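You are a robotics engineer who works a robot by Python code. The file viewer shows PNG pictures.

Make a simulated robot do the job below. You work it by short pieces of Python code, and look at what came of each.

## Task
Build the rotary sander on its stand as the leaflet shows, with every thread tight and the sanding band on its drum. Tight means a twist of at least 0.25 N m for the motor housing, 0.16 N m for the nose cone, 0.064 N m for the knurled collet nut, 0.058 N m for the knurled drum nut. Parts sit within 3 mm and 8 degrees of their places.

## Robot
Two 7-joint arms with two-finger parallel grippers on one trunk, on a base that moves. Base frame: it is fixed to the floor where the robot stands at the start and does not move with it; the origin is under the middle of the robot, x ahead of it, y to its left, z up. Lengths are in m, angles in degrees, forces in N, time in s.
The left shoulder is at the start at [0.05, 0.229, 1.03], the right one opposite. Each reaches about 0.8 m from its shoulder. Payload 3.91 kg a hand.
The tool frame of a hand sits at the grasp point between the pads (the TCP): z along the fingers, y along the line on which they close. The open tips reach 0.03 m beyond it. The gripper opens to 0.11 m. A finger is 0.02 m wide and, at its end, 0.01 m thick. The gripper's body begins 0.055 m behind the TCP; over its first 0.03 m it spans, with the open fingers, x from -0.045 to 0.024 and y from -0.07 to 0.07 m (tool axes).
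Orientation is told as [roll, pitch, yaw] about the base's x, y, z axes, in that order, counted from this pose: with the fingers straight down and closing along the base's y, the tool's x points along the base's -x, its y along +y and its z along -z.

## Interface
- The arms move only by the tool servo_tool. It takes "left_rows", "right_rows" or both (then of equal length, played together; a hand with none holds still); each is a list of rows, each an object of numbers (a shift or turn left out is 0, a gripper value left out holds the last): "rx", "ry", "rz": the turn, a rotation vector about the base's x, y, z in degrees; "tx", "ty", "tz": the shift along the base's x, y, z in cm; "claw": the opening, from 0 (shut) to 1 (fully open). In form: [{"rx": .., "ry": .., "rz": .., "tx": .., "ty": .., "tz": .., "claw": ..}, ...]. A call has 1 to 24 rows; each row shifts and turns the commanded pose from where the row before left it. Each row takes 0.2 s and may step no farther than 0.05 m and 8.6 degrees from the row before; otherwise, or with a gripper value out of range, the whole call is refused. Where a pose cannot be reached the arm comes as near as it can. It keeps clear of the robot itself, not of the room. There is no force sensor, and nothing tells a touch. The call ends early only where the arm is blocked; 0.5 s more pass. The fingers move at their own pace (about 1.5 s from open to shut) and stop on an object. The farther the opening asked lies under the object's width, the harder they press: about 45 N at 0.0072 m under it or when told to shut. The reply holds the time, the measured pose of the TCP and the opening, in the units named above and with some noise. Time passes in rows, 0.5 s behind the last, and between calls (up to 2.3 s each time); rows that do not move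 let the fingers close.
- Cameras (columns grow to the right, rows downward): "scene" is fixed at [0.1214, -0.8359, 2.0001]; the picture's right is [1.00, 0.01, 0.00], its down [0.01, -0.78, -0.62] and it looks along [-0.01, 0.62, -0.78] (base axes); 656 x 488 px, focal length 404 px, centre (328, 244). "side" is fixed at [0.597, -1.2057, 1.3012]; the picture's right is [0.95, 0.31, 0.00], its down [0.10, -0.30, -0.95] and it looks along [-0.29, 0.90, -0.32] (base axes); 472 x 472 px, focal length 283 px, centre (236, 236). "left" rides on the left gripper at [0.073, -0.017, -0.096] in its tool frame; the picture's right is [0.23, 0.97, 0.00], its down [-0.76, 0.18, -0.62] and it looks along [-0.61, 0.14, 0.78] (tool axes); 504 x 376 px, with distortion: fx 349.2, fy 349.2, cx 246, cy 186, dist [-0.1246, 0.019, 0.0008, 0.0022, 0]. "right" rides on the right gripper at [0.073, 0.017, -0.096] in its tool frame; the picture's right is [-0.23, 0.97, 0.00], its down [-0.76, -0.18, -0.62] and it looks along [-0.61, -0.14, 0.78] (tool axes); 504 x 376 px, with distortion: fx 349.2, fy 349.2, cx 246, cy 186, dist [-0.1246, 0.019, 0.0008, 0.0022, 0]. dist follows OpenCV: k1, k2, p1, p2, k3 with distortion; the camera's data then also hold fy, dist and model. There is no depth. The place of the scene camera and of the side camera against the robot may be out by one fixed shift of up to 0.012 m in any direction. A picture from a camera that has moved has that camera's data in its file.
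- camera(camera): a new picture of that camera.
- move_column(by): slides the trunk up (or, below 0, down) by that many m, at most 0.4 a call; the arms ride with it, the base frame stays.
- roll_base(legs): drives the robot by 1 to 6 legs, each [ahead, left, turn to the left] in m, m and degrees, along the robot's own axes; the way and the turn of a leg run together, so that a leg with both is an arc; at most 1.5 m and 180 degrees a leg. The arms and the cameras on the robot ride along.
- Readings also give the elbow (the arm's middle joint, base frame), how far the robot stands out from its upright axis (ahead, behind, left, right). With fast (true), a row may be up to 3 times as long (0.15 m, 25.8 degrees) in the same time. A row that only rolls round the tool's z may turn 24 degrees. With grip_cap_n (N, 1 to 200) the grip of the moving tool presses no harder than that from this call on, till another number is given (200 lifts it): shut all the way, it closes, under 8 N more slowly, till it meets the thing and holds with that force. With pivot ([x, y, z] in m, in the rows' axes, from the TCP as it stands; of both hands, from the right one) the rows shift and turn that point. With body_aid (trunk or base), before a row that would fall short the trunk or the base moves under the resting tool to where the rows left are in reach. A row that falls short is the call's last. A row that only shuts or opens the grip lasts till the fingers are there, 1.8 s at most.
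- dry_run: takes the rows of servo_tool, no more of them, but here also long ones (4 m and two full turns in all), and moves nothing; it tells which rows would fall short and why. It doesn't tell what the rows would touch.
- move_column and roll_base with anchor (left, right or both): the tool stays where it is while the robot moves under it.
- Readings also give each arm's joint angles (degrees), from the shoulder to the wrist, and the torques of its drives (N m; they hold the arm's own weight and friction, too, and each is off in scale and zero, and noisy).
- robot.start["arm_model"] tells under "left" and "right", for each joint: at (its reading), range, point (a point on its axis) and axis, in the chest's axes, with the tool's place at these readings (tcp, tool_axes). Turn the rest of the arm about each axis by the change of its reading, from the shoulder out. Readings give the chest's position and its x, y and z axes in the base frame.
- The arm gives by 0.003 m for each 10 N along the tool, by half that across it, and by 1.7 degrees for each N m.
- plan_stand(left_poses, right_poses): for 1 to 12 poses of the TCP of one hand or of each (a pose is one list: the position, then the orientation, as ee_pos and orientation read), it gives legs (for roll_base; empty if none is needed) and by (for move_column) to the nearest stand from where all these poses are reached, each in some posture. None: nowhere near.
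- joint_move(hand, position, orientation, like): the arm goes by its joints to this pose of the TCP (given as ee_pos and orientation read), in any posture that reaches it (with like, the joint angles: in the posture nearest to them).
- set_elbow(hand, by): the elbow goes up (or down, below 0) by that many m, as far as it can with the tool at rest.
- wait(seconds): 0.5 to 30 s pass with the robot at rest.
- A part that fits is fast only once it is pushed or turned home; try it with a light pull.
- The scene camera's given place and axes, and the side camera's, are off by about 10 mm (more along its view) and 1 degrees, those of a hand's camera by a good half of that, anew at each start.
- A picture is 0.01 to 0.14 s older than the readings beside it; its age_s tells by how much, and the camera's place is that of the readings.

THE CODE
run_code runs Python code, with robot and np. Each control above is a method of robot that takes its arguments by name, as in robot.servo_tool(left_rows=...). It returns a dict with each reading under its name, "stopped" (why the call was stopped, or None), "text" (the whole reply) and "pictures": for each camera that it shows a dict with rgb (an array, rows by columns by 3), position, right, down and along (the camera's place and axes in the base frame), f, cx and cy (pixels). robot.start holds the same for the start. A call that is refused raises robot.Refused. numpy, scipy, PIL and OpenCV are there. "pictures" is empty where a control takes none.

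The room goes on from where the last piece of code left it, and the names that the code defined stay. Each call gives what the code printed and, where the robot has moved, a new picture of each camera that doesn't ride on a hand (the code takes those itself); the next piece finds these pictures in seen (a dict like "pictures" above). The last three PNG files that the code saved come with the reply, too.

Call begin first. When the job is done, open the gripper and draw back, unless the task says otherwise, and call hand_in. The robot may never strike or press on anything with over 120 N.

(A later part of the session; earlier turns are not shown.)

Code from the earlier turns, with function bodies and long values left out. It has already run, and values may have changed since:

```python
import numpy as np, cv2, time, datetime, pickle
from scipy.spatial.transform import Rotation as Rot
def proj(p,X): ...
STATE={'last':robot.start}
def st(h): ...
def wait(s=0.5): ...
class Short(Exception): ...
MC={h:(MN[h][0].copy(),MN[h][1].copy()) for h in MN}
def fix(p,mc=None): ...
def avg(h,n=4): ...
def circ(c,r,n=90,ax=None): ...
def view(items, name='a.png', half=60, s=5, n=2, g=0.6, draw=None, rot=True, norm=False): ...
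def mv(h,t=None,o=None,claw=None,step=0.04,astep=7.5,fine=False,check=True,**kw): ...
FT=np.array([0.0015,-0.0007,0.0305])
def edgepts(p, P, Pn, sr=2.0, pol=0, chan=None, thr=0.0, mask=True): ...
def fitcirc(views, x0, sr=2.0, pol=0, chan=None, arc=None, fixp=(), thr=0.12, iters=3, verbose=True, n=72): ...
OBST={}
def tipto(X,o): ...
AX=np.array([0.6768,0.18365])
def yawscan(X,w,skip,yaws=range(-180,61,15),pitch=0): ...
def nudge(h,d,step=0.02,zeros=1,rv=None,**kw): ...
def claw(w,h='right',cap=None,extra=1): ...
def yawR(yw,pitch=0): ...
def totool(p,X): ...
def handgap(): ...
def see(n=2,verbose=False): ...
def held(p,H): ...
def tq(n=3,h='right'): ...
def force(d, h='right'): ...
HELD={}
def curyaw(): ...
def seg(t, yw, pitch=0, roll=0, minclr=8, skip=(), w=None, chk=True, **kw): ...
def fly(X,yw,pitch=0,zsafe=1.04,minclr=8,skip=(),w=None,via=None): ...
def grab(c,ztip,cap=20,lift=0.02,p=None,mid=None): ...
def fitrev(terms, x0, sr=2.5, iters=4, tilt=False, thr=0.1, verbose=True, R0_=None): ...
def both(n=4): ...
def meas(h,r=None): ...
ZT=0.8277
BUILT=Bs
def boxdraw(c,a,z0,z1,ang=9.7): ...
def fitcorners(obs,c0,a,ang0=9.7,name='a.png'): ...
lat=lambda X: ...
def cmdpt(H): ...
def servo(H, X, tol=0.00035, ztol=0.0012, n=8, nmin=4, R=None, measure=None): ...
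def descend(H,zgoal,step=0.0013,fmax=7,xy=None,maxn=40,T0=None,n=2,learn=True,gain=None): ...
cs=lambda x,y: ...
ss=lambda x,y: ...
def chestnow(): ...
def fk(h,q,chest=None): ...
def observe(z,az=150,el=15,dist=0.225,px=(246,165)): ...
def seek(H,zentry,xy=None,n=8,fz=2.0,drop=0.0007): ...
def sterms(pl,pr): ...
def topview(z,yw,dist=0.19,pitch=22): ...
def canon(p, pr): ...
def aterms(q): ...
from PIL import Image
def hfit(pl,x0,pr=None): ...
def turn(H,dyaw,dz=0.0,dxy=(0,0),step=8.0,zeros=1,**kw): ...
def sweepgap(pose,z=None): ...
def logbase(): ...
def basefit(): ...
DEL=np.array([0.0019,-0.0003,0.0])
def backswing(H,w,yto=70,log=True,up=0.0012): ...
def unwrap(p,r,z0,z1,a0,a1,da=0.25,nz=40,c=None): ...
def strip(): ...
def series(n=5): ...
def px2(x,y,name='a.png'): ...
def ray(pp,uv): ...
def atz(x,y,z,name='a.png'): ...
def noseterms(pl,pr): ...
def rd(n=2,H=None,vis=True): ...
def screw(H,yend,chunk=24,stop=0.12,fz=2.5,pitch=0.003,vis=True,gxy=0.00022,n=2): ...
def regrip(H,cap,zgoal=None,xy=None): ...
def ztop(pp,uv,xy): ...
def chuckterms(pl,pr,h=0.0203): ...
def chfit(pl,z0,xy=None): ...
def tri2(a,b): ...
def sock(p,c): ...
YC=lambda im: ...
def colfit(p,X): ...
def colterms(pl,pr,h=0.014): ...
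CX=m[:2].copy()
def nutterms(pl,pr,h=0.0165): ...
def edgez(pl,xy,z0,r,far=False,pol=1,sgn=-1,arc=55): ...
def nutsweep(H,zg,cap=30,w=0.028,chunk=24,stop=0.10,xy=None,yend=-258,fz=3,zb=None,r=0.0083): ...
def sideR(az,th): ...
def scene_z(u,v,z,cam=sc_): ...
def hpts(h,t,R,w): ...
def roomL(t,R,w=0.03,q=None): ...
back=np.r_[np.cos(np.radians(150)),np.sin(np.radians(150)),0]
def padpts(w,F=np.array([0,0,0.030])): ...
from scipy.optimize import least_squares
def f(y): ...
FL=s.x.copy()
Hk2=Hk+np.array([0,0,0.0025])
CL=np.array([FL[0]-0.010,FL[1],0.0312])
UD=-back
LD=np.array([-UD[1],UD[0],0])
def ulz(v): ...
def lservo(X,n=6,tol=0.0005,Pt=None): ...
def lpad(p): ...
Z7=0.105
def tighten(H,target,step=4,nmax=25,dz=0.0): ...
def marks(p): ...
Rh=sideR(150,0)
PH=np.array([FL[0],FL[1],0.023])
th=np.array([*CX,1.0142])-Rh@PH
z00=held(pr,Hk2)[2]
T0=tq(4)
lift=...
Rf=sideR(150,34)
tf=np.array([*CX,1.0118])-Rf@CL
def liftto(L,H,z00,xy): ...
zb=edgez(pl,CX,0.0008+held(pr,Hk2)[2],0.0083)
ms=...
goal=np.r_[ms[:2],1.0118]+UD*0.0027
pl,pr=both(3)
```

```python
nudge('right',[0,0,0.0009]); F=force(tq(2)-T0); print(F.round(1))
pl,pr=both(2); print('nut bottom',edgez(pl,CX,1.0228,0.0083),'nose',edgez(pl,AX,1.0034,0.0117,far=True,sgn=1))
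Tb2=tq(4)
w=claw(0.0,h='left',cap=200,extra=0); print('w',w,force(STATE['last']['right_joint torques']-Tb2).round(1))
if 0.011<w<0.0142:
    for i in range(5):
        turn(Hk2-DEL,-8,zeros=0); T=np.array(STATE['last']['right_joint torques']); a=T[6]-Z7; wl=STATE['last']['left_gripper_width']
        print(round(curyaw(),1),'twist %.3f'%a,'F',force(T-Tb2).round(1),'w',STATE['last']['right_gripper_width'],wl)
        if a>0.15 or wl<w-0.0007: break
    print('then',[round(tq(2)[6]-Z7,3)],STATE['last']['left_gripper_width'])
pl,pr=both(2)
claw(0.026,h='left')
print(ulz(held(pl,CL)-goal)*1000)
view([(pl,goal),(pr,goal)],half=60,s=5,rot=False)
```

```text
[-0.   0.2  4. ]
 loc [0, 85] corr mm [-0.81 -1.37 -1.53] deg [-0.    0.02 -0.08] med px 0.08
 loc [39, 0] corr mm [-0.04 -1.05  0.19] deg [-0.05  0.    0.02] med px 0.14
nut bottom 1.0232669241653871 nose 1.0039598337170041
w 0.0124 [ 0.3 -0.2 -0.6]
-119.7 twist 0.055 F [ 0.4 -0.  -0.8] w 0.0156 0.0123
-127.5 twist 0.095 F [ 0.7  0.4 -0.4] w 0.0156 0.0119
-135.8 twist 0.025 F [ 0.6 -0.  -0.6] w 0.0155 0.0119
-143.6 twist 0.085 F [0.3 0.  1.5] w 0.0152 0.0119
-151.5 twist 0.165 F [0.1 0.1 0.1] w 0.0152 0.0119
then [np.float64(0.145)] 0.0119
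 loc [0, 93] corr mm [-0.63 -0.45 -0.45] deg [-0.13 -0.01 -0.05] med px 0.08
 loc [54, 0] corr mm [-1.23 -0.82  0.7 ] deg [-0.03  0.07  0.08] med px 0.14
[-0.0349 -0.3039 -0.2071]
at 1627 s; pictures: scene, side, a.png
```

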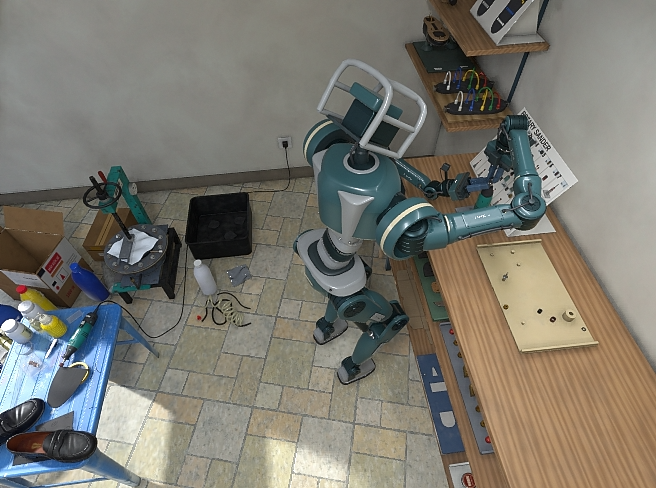

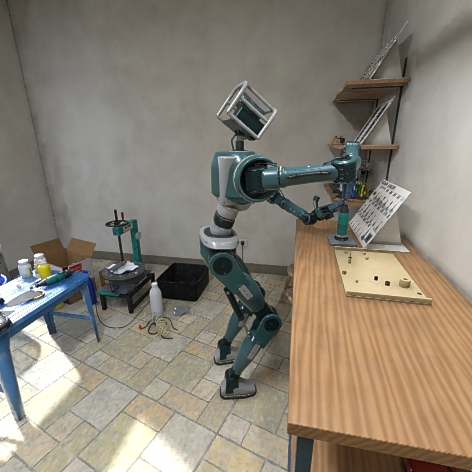

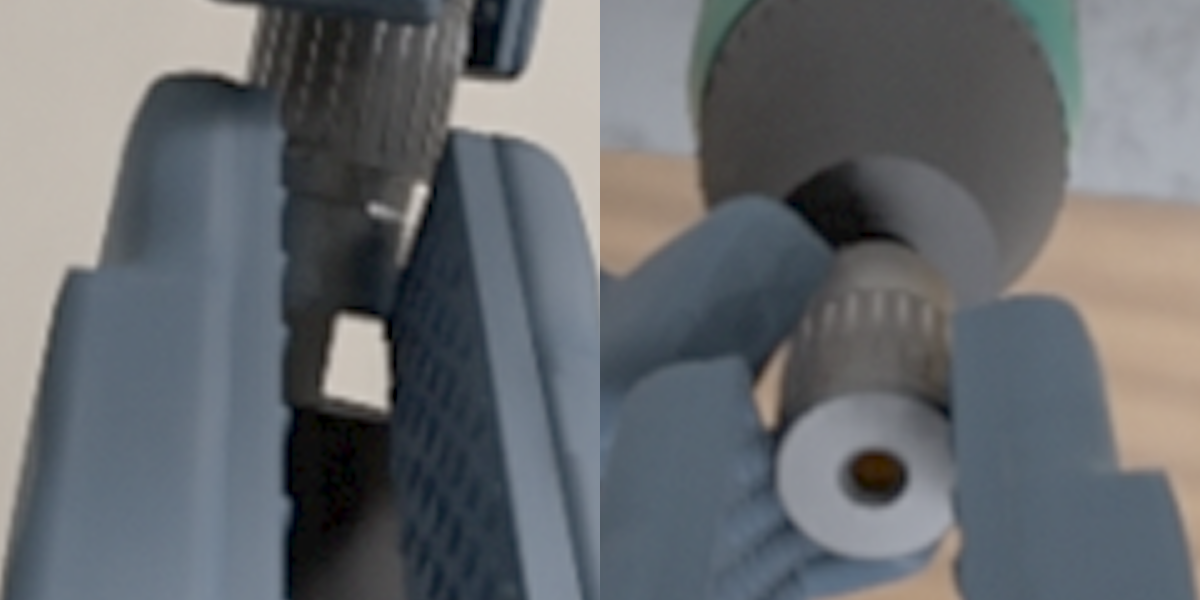

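```python
pl,pr=both(3); zb=edgez(pl,CX,1.023,0.0083); print('nut bottom',zb,'nose',edgez(pl,AX,1.0034,0.0117,far=True,sgn=1), force(tq(2)-Tb2).round(1))
sp2=fitrev([(pl,'s',(0.001,0.007),0.0085,1,1),(pl,'s',(0.001,0.007),0.0085,-1,1),(pl,'s',(-0.010,-0.004),0.0069,1,1),(pl,'s',(-0.010,-0.004),0.0069,-1,1),(pl,'c',-0.0117,0.0066,(0,60),1),(pr,'c',0.0165,0.0078,(0,180),-1)],[*ms[:2],zb],sr=3)[:3]
print('spindle moved',ulz(sp2-ms)*1000,'corner rel spindle',ulz(held(pl,CL)-sp2)*1000)
view([(pl,goal),(pr,goal)],half=60,s=5,rot=False,draw=[circ(sp2+[0,0,0.0165],0.0078,24),lpad(pl)],name='b.png')
g2=np.r_[sp2[:2],1.0115]+UD*0.0020
lservo(g2,n=6,tol=0.0003)
pl,pr=both(2); print('corner rel spindle',ulz(held(pl,CL)-sp2)*1000)
z7=tq(6)[6]; print('free j7',z7)
w=claw(0.0,h='left',cap=200,extra=0); print('w',w,force(STATE['last']['right_joint torques']-Tb2).round(1))
if 0.011<w<0.0142:
    for i in range(4):
        turn(Hk2-DEL,-3,zeros=0); T=np.array(STATE['last']['right_joint torques']); a=T[6]-Z7; wl=STATE['last']['left_gripper_width']
        print(round(curyaw(),1),'twist %.3f'%a,'F',force(T-Tb2).round(1),'w',STATE['last']['right_gripper_width'],wl)
        if a>0.15 or wl<w-0.0007: break
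    print('then',(tq(3)[6]-Z7).round(3),STATE['last']['left_gripper_width'])
claw(0.026,h='left'); print('free',tq(4)[6]-Z7)
```

```text
loc [0, 86] corr mm [-1.08 -0.75  0.36] deg [-0.03 -0.05 -0.09] med px 0.09
 loc [55, 0] corr mm [-1.27 -0.69  0.78] deg [-0.03  0.07  0.04] med px 0.09
nut bottom 1.0229509602304763 nose 1.0037370821691876 [ 0.1 -0.4 -1. ]
fit [0.6757 0.1833 1.023 ] tilt [0. 0.] [(12, 0.11), (12, 0.01), (12, 0.24), (12, 0.14), (16, -0.07), (59, -0.24)]
spindle moved [-0.224   0.0019  0.8109] corner rel spindle [  3.0372  -0.2843 -11.5753]
  left err ulz [-1.08  0.26  0.13]
  left err ulz [ 0.36 -0.16  0.29]
  left err ulz [-0.13  0.37  0.05]
  left err ulz [-0.23  0.49  0.38]
  left err ulz [-0.12  0.05  1.05]
  left err ulz [0.39 0.63 0.63]
 loc [0, 82] corr mm [-1.51 -1.06 -0.31] deg [-0.05 -0.04 -0.07] med px 0.1
 loc [54, 0] corr mm [-1.45 -0.65  0.79] deg [-0.03  0.08  0.03] med px 0.1
corner rel spindle [  1.6018  -0.6384 -12.1004]
free j7 0.09333333333333334
w 0.0119 [ 0.1 -0.  -1.1]
-154.5 twist 0.045 F [-0.6  0.7  2. ] w 0.0152 0.0119
-158.0 twist 0.145 F [-0.   0.4 -0.3] w 0.0152 0.0119
-160.7 twist 0.105 F [ 0.   0.9 -0.4] w 0.0152 0.0118
-164.4 twist 0.025 F [-2.5  0.1 -0.8] w 0.0152 0.0099
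then -0.005 0.0
free -0.024999999999999994
at 1639 s; pictures: scene, side, b.png
```

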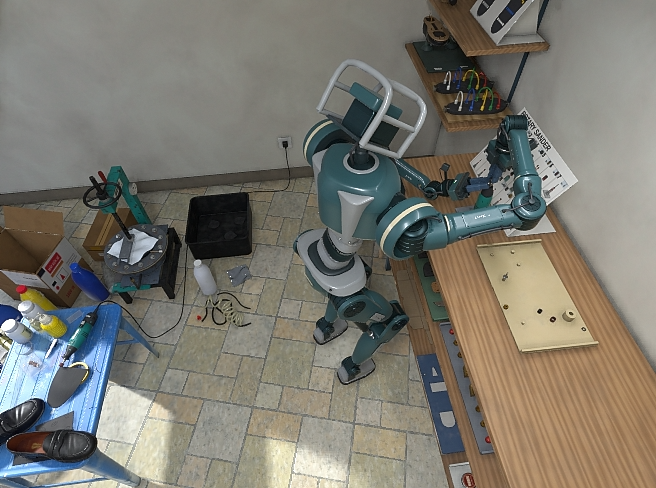

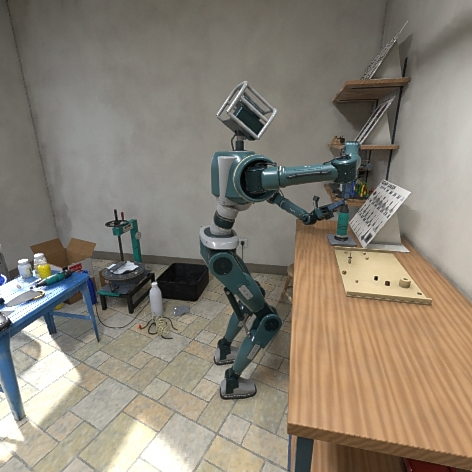

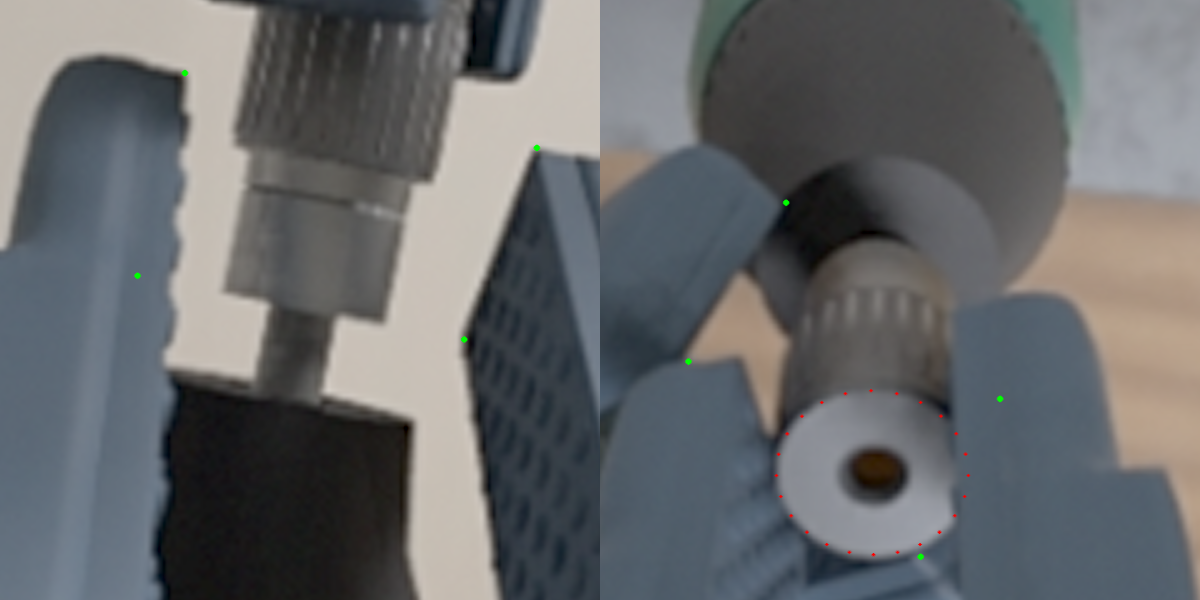

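```python
nudge('left',back*0.045+[0,0,0.004],step=0.012)
claw(0.05,h='left')
p=see(); e=CX-held(p,Hk2)[:2]; print(e*1000,(held(p,Hk2)[2]-z00)*1000)
nudge('right',[e[0],e[1],-0.0015])
for i in range(7):
    nudge('right',[0,0,-0.0014]); F=force(tq(2)-T0); p=see(); print(F.round(1),(held(p,Hk2)[2]-z00)*1000)
    if F[2]<-2.5: break
nudge('right',[0,0,0.0014]); claw(0.03,cap=25); HELD['right']=[]
BUILT.append((0.009,1.017,1.035)); OBST['spindle']=(AX[0],AX[1],0.009,1.035)
nudge('right',[0,0,0.022],step=0.011); turn(-DEL,-210-curyaw())
pl,pr=both(4); print('nut bottom',edgez(pl,CX,1.0177,0.0083),'nose',edgez(pl,AX,1.0034,0.0117,far=True,sgn=1))
x=fitrev([(pl,'s',(-0.015,-0.004),0.0085,1,1),(pl,'s',(-0.015,-0.004),0.0085,-1,1),(pl,'c',0,0.0078,(0,60),1),(pr,'c',0,0.0021,(0,180),1)],[*CX,1.034],sr=3)
view([(pl,np.array([*CX,1.02])),(pr,np.array([*CX,1.03]))],half=50,s=6,rot=False,draw=[circ(x[:3],0.0078,24)])
```

```text
[0.7743 0.1252] 6.953149782284784
[ 2.2  0.3 -0.9] 5.240018321281958
[ 0.9 -0.1  0.3] 2.93923143456154
[ 0.6  0.1 -0. ] 1.6634846273551052
[ 0.3  0.1 -1.2] 0.4450596564042897
[ 0.3  0.  -2.6] 0.35322976732676814
 loc [0, 80] corr mm [ 0.21 -1.96 -1.11] deg [ 0.01  0.09 -0.14] med px 0.07
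 loc [57, 56] corr mm [-1.79  0.33  0.02] deg [ 0.04  0.09 -0.1 ] med px 0.23
nut bottom 1.0175692207806424 nose 1.0039038212449172
fit [0.6766 0.1831 1.0346] tilt [0. 0.] [(12, -0.5), (12, 0.25), (24, -0.0), (65, -0.12)]
at 1652 s; pictures: scene, side, a.png
```

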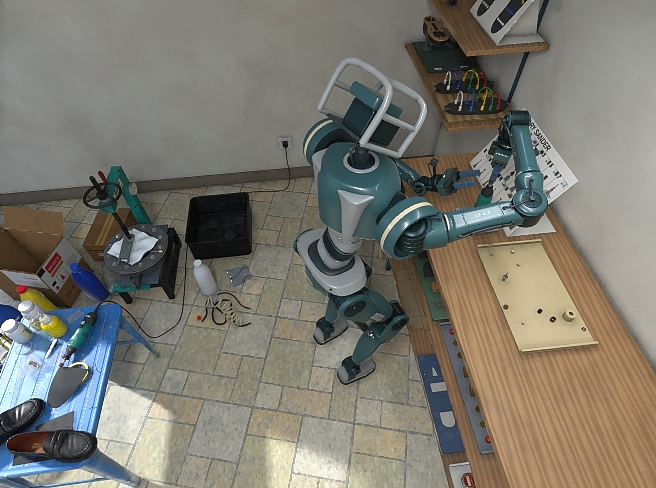

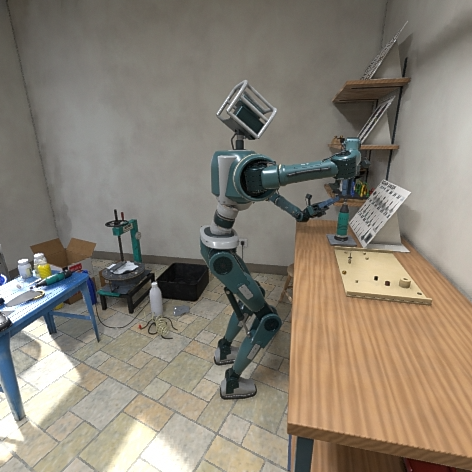

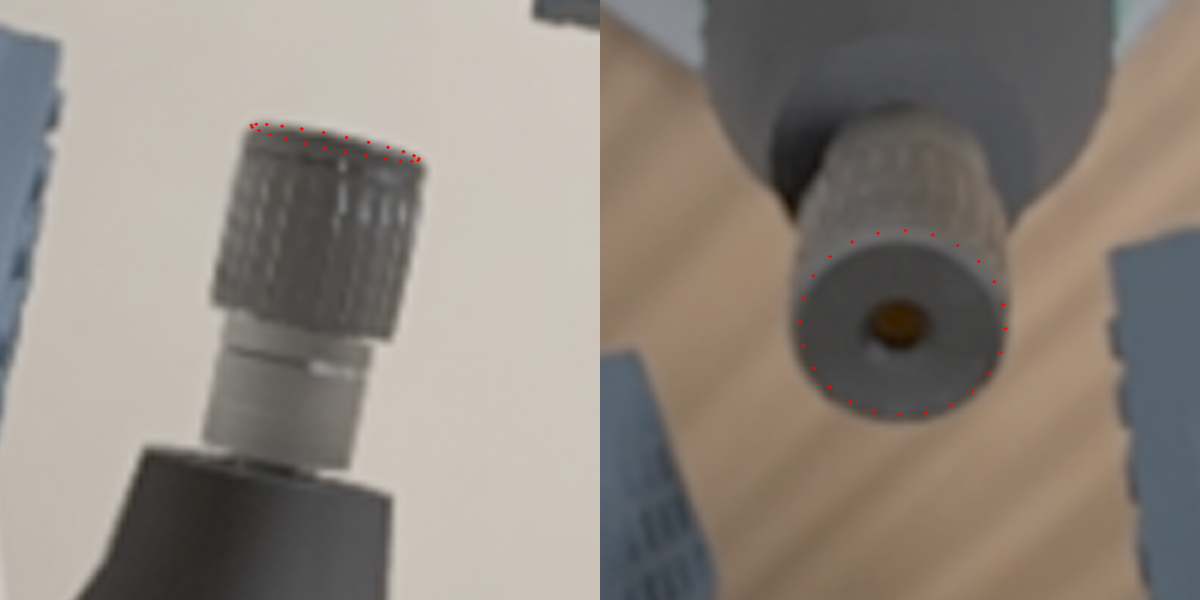

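```python
NX=x[:2].copy()
nudge('left',back*0.02+[0,0,0.03],step=0.015); claw(0.09,h='left'); print(roomL(*meas('left'),w=0.09))
c=OBST['mandrel']; print(c)
yawscan([c[0],c[1],0.857],0.02,('mandrel',),yaws=range(-240,-179,30))
R=yawR(-210)
fly(np.array([c[0],c[1],0.885])+R@np.array([0.055,0,0]),-210,zsafe=1.095,w=0.06)
pB=avg('right',4)
claw(0.03); seg(tipto([c[0],c[1],0.885],R)[0],-210,skip=('mandrel',)); wait(0.5)
pA=avg('right',4)
X=np.array([c[0],c[1],0.85])
view([(pA,X),(pB,X)],half=55,s=6,g=0.6)
```

```text
{'right': 62, 'stand': 55, 'table': 60, 'leaf': 203, 'xmin': np.float64(0.39), 'ymax': np.float64(0.37)}
(0.7045, -0.0964, 0.008, 0.874)
-240 [(69.9, 'fing', 'peg2'), (80.9, 'fing', 'dnut'), (91.0, 'fing', 'collet')] ik 0.0 [ 82.  76. -95. 111. -97.  79. 127.]
-210 [(69.3, 'fing', 'peg2'), (79.2, 'fing', 'dnut'), (85.5, 'fing', 'collet')] ik 0.0 [ 82.  76. -95. 112. -97.  79.  97.]
-180 [(71.0, 'fing', 'peg2'), (79.9, 'fing', 'dnut'), (87.3, 'fing', 'collet')] ik 0.0 [ 82.  76. -95. 112. -97.  79.  66.]
right t 1661.4 pos [ 0.7518 -0.1235  0.916 ] ori [-0.2, 0.0, 150.4] w 0.0593 err mm [0. 0. 0.] deg [ 0.2 -0.1  0.4] q [86.5, 76.2, -94.1, 101.8, -92.4, 82.6, 85.4]
at 1665 s; pictures: scene, side, a.png
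```

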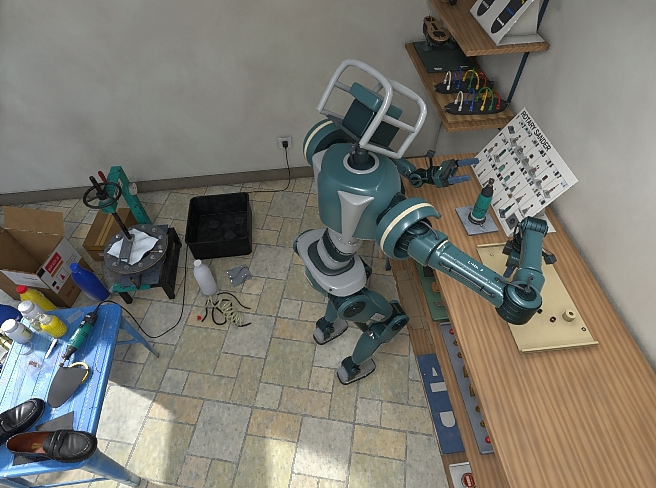

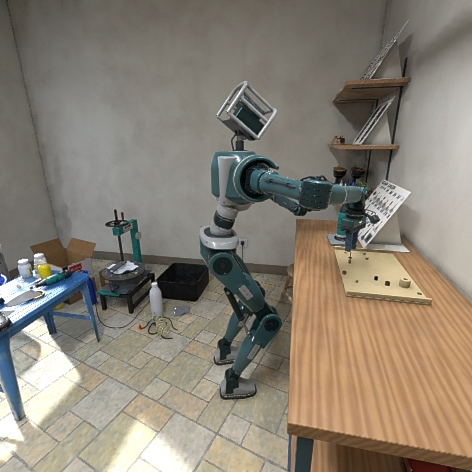

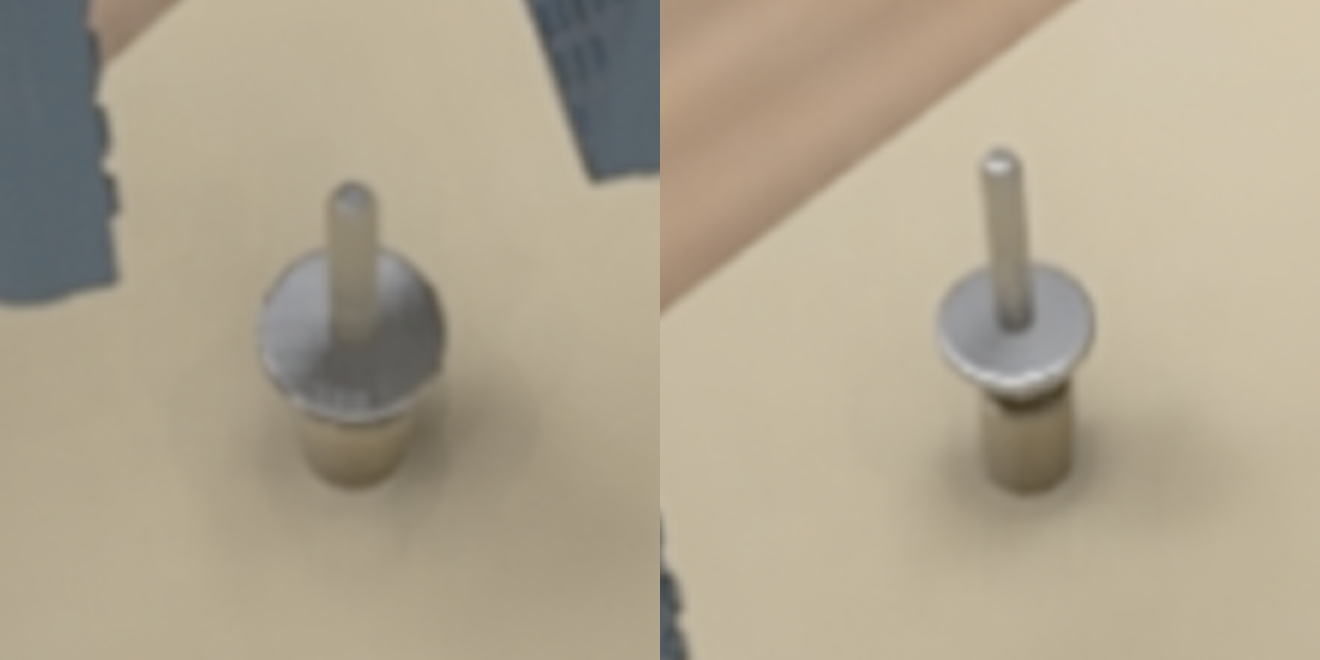

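```python
tp_=tri2((353,200),(1000,163)); fl=tri2((353,329),(1016,322)); print('tip',tp_,'flange',fl)
F_=[fitcirc([pp],[*fl,0.0068],sr=2,fixp=(2,),arc=(60,160),pol=1) for pp in (pA,pB)]
S_=[fitcirc([pp],[*fl[:2],ZT,0.0045],sr=3,fixp=(2,3),arc=(0,80),pol=1) for pp in (pA,pB)]
for k in range(2):
    print('by socket axis: tip',ztop(*px2(*[(353,200),(1000,163)][k]),S_[k][:2]),'flange',ztop(*px2(*[(353,329),(1016,322)][k]),S_[k][:2]))
print('pin dia',np.linalg.norm(atz(328,230,0.866)-atz(379,230,0.866)),np.linalg.norm(atz(984,220,0.862)-atz(1026,220,0.862)))
```

```text
tip [ 0.7063 -0.0961  0.8751] flange [ 0.7065 -0.0952  0.8519]
circle [ 0.7061 -0.0955  0.8519  0.0076] n 32 med px 0.11
circle [ 0.7066 -0.0947  0.8519  0.0078] n 35 med px 0.04
circle [ 0.707  -0.0952  0.8277  0.0045] n 32 med px 0.13
circle [ 0.7069 -0.0941  0.8277  0.0045] n 32 med px 0.12
by socket axis: tip [ 0.7059 -0.0962  0.8744] flange [ 0.7064 -0.0957  0.8522]
by socket axis: tip [ 0.7059 -0.0953  0.8743] flange [ 0.7064 -0.0946  0.8515]
pin dia 0.0038828083442929793 0.00398040031638142
at 1665 s; pictures: none, as the robot has not moved
```

```python
claw(0.018)
cM=np.array([0.7061,-0.0957])
def flfit(p,X): return fitcirc([p],[*X,0.0076],sr=4,fixp=(2,3),arc=(0,160),pol=0)
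p=avg('right',2)
p0=grab(cM,0.8565,p=p)
f=flfit(p0,[*cM,0.852]); d=totool(p0,f[:3]+np.array([-0.0002,-0.0002,0.01]))-FT; print(d*1000)
for i in range(2):
    if abs(d[1]-0.0002)<0.0005 and abs(d[0])<0.002: break
    nudge('right',meas('right')[1]@np.array([d[0],d[1]-0.0002,0])); p0=avg('right',2)
    f=flfit(p0,f[:3]); d=totool(p0,f[:3]+np.array([-0.0002,-0.0002,0.01]))-FT; print(d*1000)
view([(p0,f[:3])],half=60,s=6,draw=[circ(f[:3],0.0076,24)])
```

```text
tip [ 0.7061 -0.0966  0.8542]
circle [ 0.707  -0.0959  0.852   0.0076] n 50 med px 0.13
[ 0.424  -0.7494 -7.7829]
circle [ 0.7064 -0.0956  0.852   0.0076] n 56 med px 0.23
[-0.7171  0.4319 -7.3619]
at 1669 s; pictures: scene, side, a.png
```

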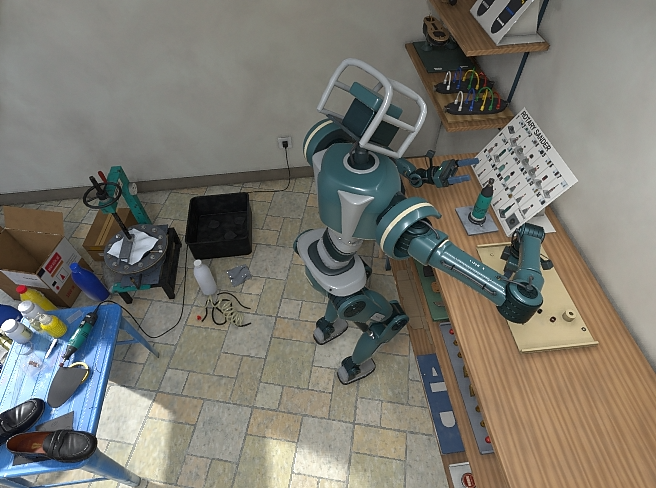

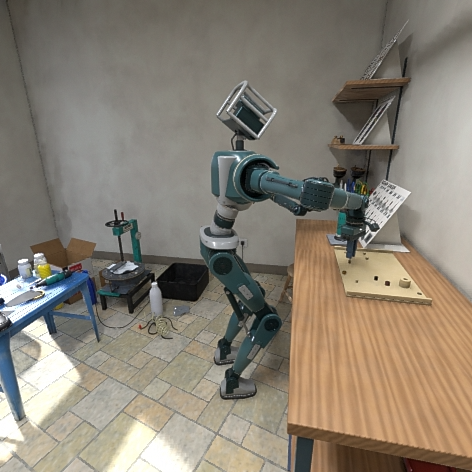

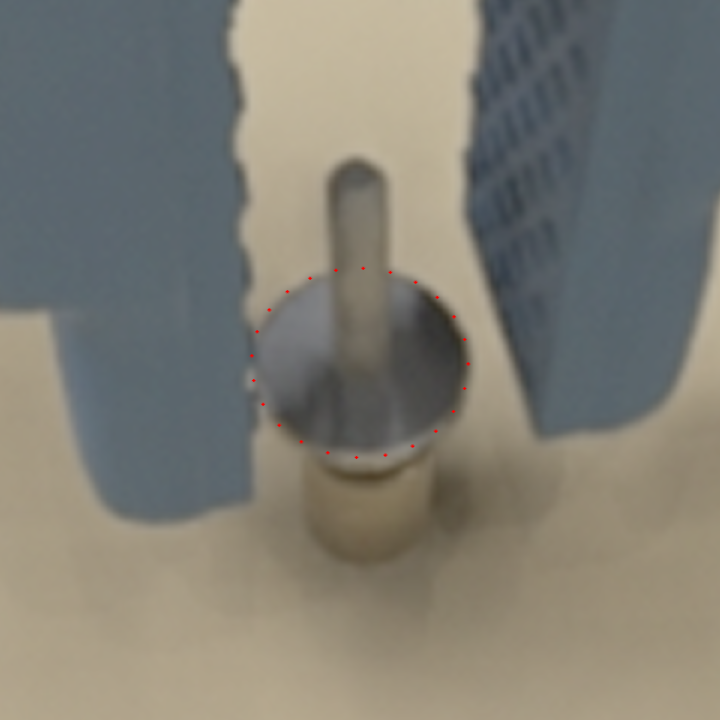

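```python
nudge('right',[0,0,0.0016])
p0=avg('right',2); f=flfit(p0,f[:3]); print((totool(p0,f[:3])-FT)*1000)
T0=tq(3)
claw(0.0,cap=30,extra=2); print(force(tq()-T0)); st('right')
p1=avg('right',2); H=totool(p1,f[:3]); H[1]=FT[1]+0.0002
for i in range(3):
    nudge('right',[0,0,0.003 if i==0 else 0.009],step=0.003); F=force(tq(2)-T0); print(F.round(1))
    if np.linalg.norm(F)>5: raise Short()
nudge('right',[0,0,0.015],step=0.008)
p2=avg('right',2)
OBST['mandrel']=(0.707,-0.0947,0.005,0.846)
HELD['right']=[(H,0.009,-0.026,0.024)]
view([(p1,held(p1,H)),(p2,held(p2,H))],half=60,s=5,name='b.png')
fly([*NX,1.072],-210,zsafe=1.105,minclr=3)
pl,pr=both()
x0=held(pr,H); print(x0)
view([(pl,x0-[0,0,0.012]),(pr,x0-[0,0,0.012])],half=60,s=5,rot=False,draw=[circ(x0,0.0076,24),circ(x0-[0,0,0.0243],0.0015,8)])
```

```text
circle [ 0.7057 -0.0955  0.852   0.0076] n 51 med px 0.14
[ 0.1333 -0.2098  4.2865]
[ 0.039  -0.1343 -0.5272]
right t 1672.5 pos [ 0.7045 -0.0952  0.8863] ori [-0.2, 0.0, 150.4] w 0.0028 err mm [-2.1 -1.5 -1.6] deg [ 0.2 -0.1  0.4] q [84.3, 75.5, -97.7, 111.4, -96.2, 78.0, 96.2]
[-0.1  0.4  0.4]
[ 0.9 -0.6  0.7]
[ 0.  -0.   0.2]
right t 1683.1 pos [0.6747 0.1833 1.1028] ori [-0.1, 0.1, 149.9] w 0.0028 err mm [0. 0. 0.] deg [ 0.  -0.1 -0.1] q [104.6, 25.1, -85.9, 79.8, -78.7, 102.1, 116.5]
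 loc [0, 7] corr mm [-0.27 -2.35 -0.23] deg [-0.01  0.01 -0.14] med px 0.16
 loc [42, 60] corr mm [-0.89 -0.5  -0.2 ] deg [0.04 0.1  0.01] med px 0.2
[0.6752 0.1827 1.0678]
at 1683 s; pictures: scene, side, b.png, a.png
```

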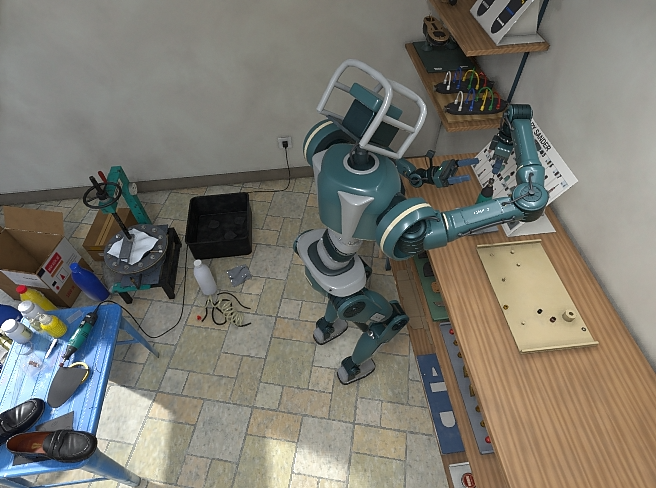

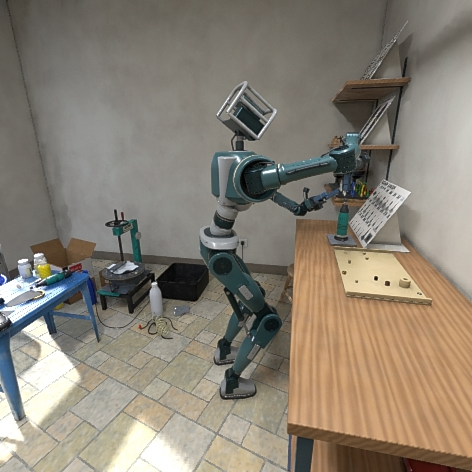

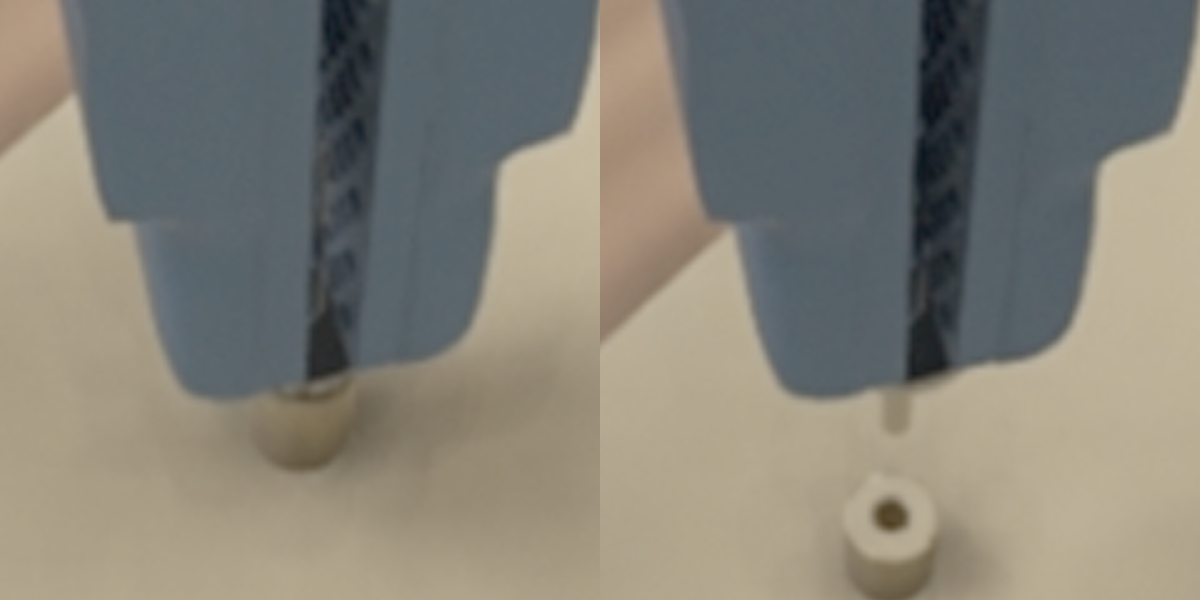

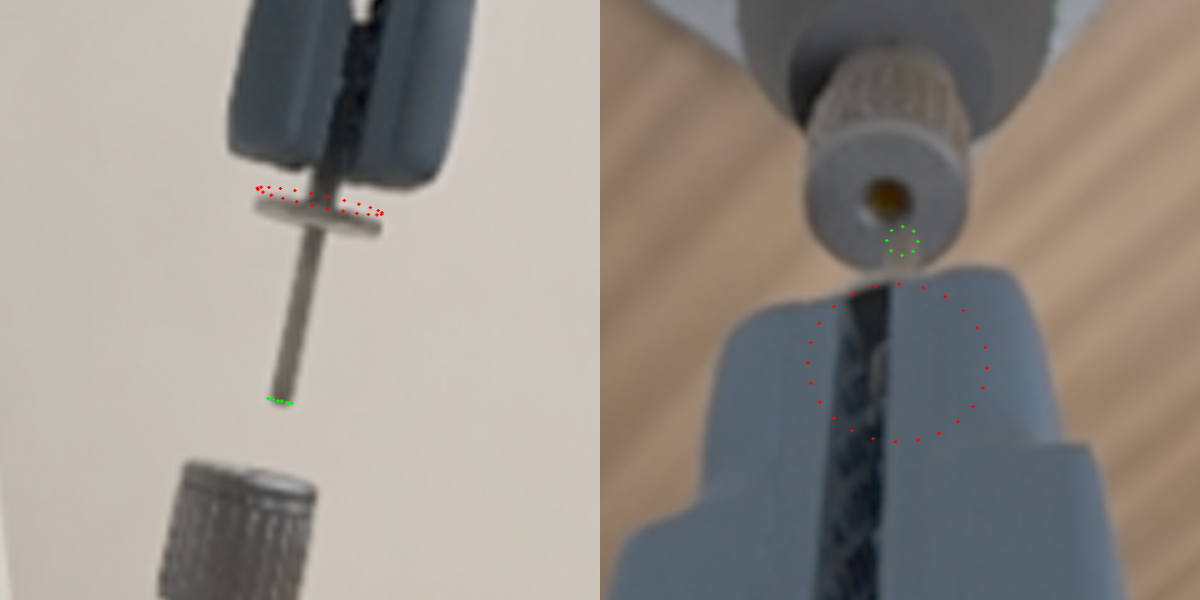

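```python
Rv=sideR(150,23); cam=np.array([*AX,1.068])+back*0.185
tv_=cam-Rv@MC['left'][0]; print(tv_,roomL(tv_,Rv,0.11))
claw(0.11,h='left'); mv('left',tv_,Rv); st('left')
pl,pr=both()
turn(H-DEL,90); wait(0.5); print(handgap())
pl2,pr2=both()
turn(H-DEL,-90)
def shank(pl,pr):
    x0=held(pr,H)-[0,0,0.001]
    T=[(pl,'s',(-0.022,-0.004),0.0015,1,1),(pl,'s',(-0.022,-0.004),0.0015,-1,1),(pl,'c',-0.0235,0.001,(0,90),1)]
    return x0,T
view([(pl,held(pr,H)-[0,0,0.012]),(pl2,held(pr2,H)-[0,0,0.012])],half=55,s=6,rot=False,draw=lambda q:[np.array([held(pr if q is pl else pr2,H+[0,0,z]) for z in (0,0.0243)]),circ([*NX,1.0343],0.0078,24)])
Image.fromarray(np.clip(pl['rgb'],0,255).astype(np.uint8)).save('b.png')
```

```text
[0.6015 0.2008 1.0355] {'right': 43, 'stand': 28, 'table': 92, 'leaf': 188, 'xmin': np.float64(0.39), 'ymax': np.float64(0.34)}
left t 1684.9 pos [0.5999 0.1982 1.0361] ori [179.8, 67.3, -30.3] w 0.1101 err mm [-1.6 -2.6  0.6] deg [ 0.1  0.3 -0.1] q [54.5, 32.5, -84.3, 108.6, -93.5, -30.3, -31.6]
 loc [0, 40] corr mm [-0.84 -1.62  0.07] deg [-0.04 -0.02 -0.13] med px 0.1
 loc [41, 57] corr mm [-0.98 -0.49 -0.11] deg [0.01 0.1  0.02] med px 0.2
42.5
 loc [0, 38] corr mm [-0.99 -1.9  -0.37] deg [ 0.    0.01 -0.15] med px 0.1
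 loc [34, 0] corr mm [-0.62 -0.56  0.27] deg [-0.04  0.03 -0.02] med px 0.15
at 1691 s; pictures: scene, side, a.png, b.png
```

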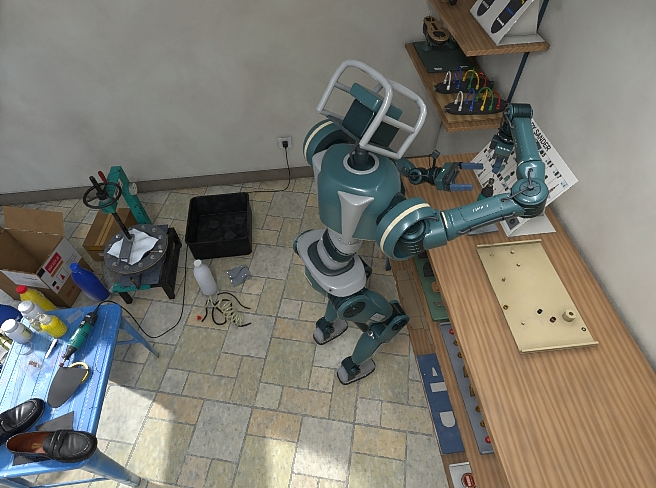

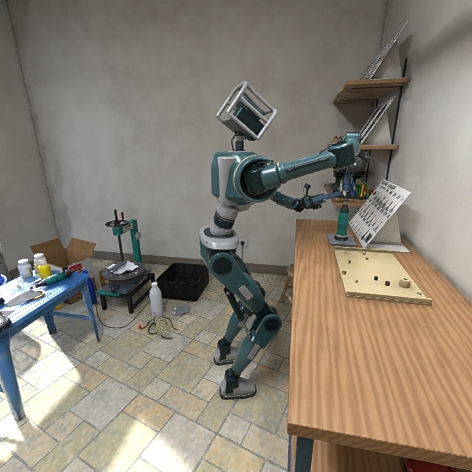

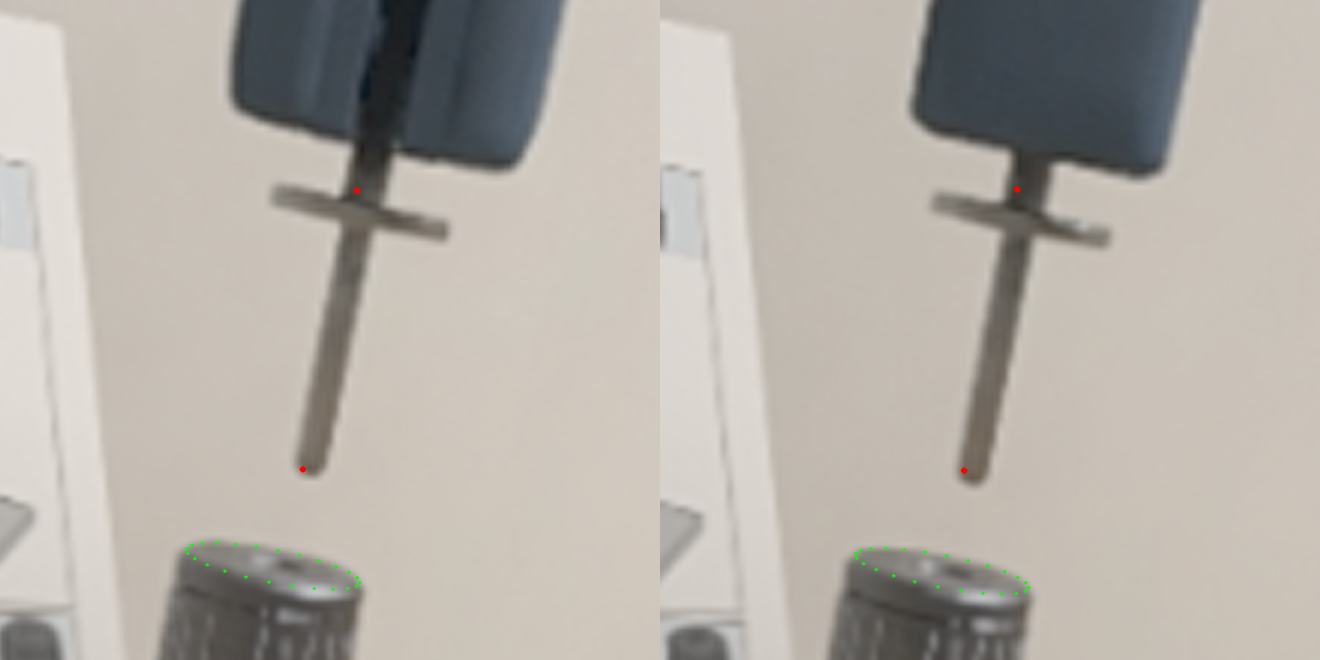

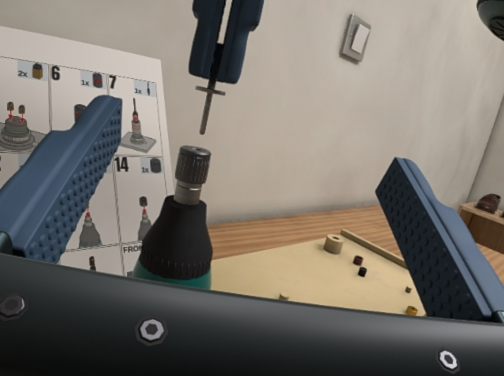

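```python
def fitheld(pairs,mk,H0,tilt=True,sr=3,iters=4):
    # pairs: (left pic, right pic); mk(pl) -> terms; fit point and lean in the right tool frame
    y=np.r_[H0,0,0]; n=72
    def pts(y,pr_,t,dr=0):
        tt,RR=pr_['tcp']; c=tt+RR@y[:3]; Rr=RR@Rot.from_rotvec([y[3],y[4],0]).as_matrix()@np.diag([1,-1,-1.])
        if t[1]=='c': return c+circ([0,0,t[2]],t[3]+dr,n)@Rr.T,c,Rr
        v=Rr.T@(fix(t[0])['position']-c); a=np.arctan2(v[1],v[0])+t[4]*np.arccos(t[3]/np.hypot(v[0],v[1]))
        return c+np.c_[np.full(12,(t[3]+dr)*np.cos(a)),np.full(12,(t[3]+dr)*np.sin(a)),np.linspace(*t[2],12)]@Rr.T,c,Rr
    for it in range(iters):
        obs=[]
        for pl_,pr_ in pairs:
            for t in mk(pl_,pr_):
                P,c,Rr=pts(y,pr_,t); uv,N,E,ok=edgepts(t[0],P,pts(y,pr_,t,0.0005)[0],sr if it==0 else 1.25,t[5],t[6] if len(t)>6 else None,0.1)
                if t[1]=='c':
                    v=Rr.T@(fix(t[0])['position']-c); a=np.abs((np.arange(n)*5-np.degrees(np.arctan2(v[1],v[0]))+180)%360-180); ok&=(a>=t[4][0])&(a<=t[4][1])
                obs.append((t,pr_,fix(t[0]),np.where(ok)[0],uv[ok],N[ok]))
        k=5 if tilt else 3
        def f(z,parts=False):
            w=y.copy(); w[:k]=z; e=[((proj(q,pts(w,pr_,t)[0])[i]-uv)*N).sum(1) for t,pr_,q,i,uv,N in obs]
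            return e if parts else np.concatenate(e)
        y[:k]=least_squares(f,y[:k],loss='cauchy',f_scale=0.3,x_scale=np.array([1,1,1,50,50])[:k]*0.001).x
    print('held rel FT',((y[:3]-FT)*1000).round(2),'tilt',np.degrees(y[3:]).round(2),[(len(e),round(float(np.median(e)),2)) if len(e) else None for e in f(y[:k],True)])
    return y
mk=lambda pl,pr:[(pl,'s',(-0.021,-0.004),0.00135,1,1),(pl,'s',(-0.021,-0.004),0.00135,-1,1),(pl,'s',(0.0008,0.003),0.0019,1,1),(pl,'s',(0.0008,0.003),0.0019,-1,1)]
tipuv=[px2(311,477),px2(973,486)]
y=fitheld([(pl,pr),(pl2,pr2)],mk,H+[0,0,0.001])
ax_=Rot.from_rotvec([y[3],y[4],0]).as_matrix()[:,2]
for (pp,uv),pr_ in zip(tipuv,(pr,pr2)):
    X=ztop(pp,uv,held(pr_,y[:3]+ax_*0.0235)[:2]); print('tip',(totool(pr_,X)-FT)*1000)
zt_=np.mean([totool(pr_,ztop(pp,uv,held(pr_,y[:3]+ax_*0.0235)[:2]))[2] for (pp,uv),pr_ in zip(tipuv,(pr,pr2))])
Hm=y[:3]+ax_*(zt_-y[2])/ax_[2]; print('Hm',(Hm-FT)*1000)
for q_,r_ in ((pl,pr),(pl2,pr2)):
    x=fitrev([(q_,'s',(-0.015,-0.004),0.0085,1,1),(q_,'s',(-0.015,-0.004),0.0085,-1,1),(q_,'c',0,0.0078,(120,180),1),(r_,'c',0,0.0080,(0,120),0)],[*NX,1.0343],sr=2)
view([(p2,held(p2,Hm)),(pr,held(pr,Hm)),(pr2,held(pr2,Hm))],half=30,s=8,n=3,rot=False,draw=lambda q:[circ(held(q,Hm),0.0014,10),circ([*NX,1.0343],0.0021,12)])
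```

```text
held rel FT [  0.96  -0.75 -97.14] tilt [-0.24 -0.26] [None, None, None, None, None, None, None, None]
tip [ 1.041   1.0638 29.2367]
tip [-0.9352 -0.6236 29.6248]
Hm [ 0.391  -0.2226 29.4308]
fit [0.6765 0.1833 1.0344] tilt [0. 0.] [(12, -0.12), (12, -0.13), (23, 0.01), (35, -0.01)]
fit [0.6758 0.1838 1.0344] tilt [0. 0.] [(12, -0.24), (12, 0.18), (24, -0.13), (48, -0.01)]
at 1691 s; pictures: a.png
```

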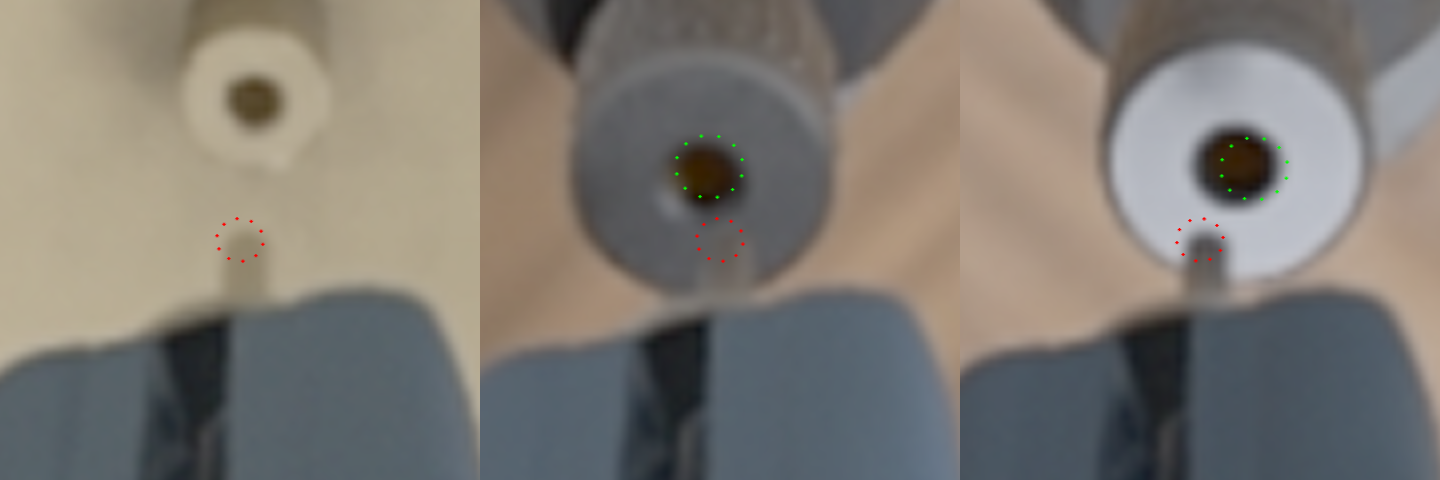

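```python
Hm=FT+np.array([0.0001,0.0,0.0294]); NX=np.array([0.6764,0.1834])
servo(Hm,[*NX,1.0372],R=yawR(-210),n=8,tol=0.0003)
pl,pr=both(2); pl_a=pl
T0=tq(4); STATE['T0']=T0
p=descend(Hm,1.026,step=0.0013,fmax=2.0,xy=NX,T0=T0)
pl,pr=both(3); x=held(pr,Hm)
view([(pl_a,np.array([*NX,1.04])),(pl,np.array([*NX,1.04]))],half=50,s=6,rot=False)
```

```text
err [ 0.51 -2.45 -5.97]  err [0.17 0.1  0.46]  err [ 0.3   0.43 -0.09]  err [ 0.56  0.89 -0.21]  err [-0.35  0.64 -0.96]  err [-0.34  0.03  0.05]  err [ 0.07 -0.1  -0.89]
 loc [0, 36] corr mm [-1.15 -1.86 -0.36] deg [ 0.    0.01 -0.15] med px 0.11
 loc [45, 39] corr mm [-1.79  0.12 -0.08] deg [0.05 0.08 0.02] med px 0.19
  at [-0.    0.18] z 1.0381 lag 0.0 F [0. 0. 0.] w 0.0028
  at [ 0.13 -0.87] z 1.03704 lag 0.2 F [ 0.1  0.1 -0.4] w 0.0028
  at [ 0.11 -0.91] z 1.03586 lag 0.4 F [ 0.2  0.1 -0.5] w 0.0028
  at [ 0.2  -1.52] z 1.03397 lag -0.2 F [ 0.1  0.3 -1.3] w 0.0028
  at [-0.28 -0.73] z 1.03407 lag 1.2 F [-0.1  0.3 -2.6] w 0.0028
  blocked
 loc [0, 37] corr mm [-1.03 -1.91 -0.42] deg [ 0.    0.01 -0.15] med px 0.11
 loc [46, 60] corr mm [-0.32 -0.12  0.46] deg [0.04 0.03 0.06] med px 0.18
at 1700 s; pictures: scene, side, a.png
```

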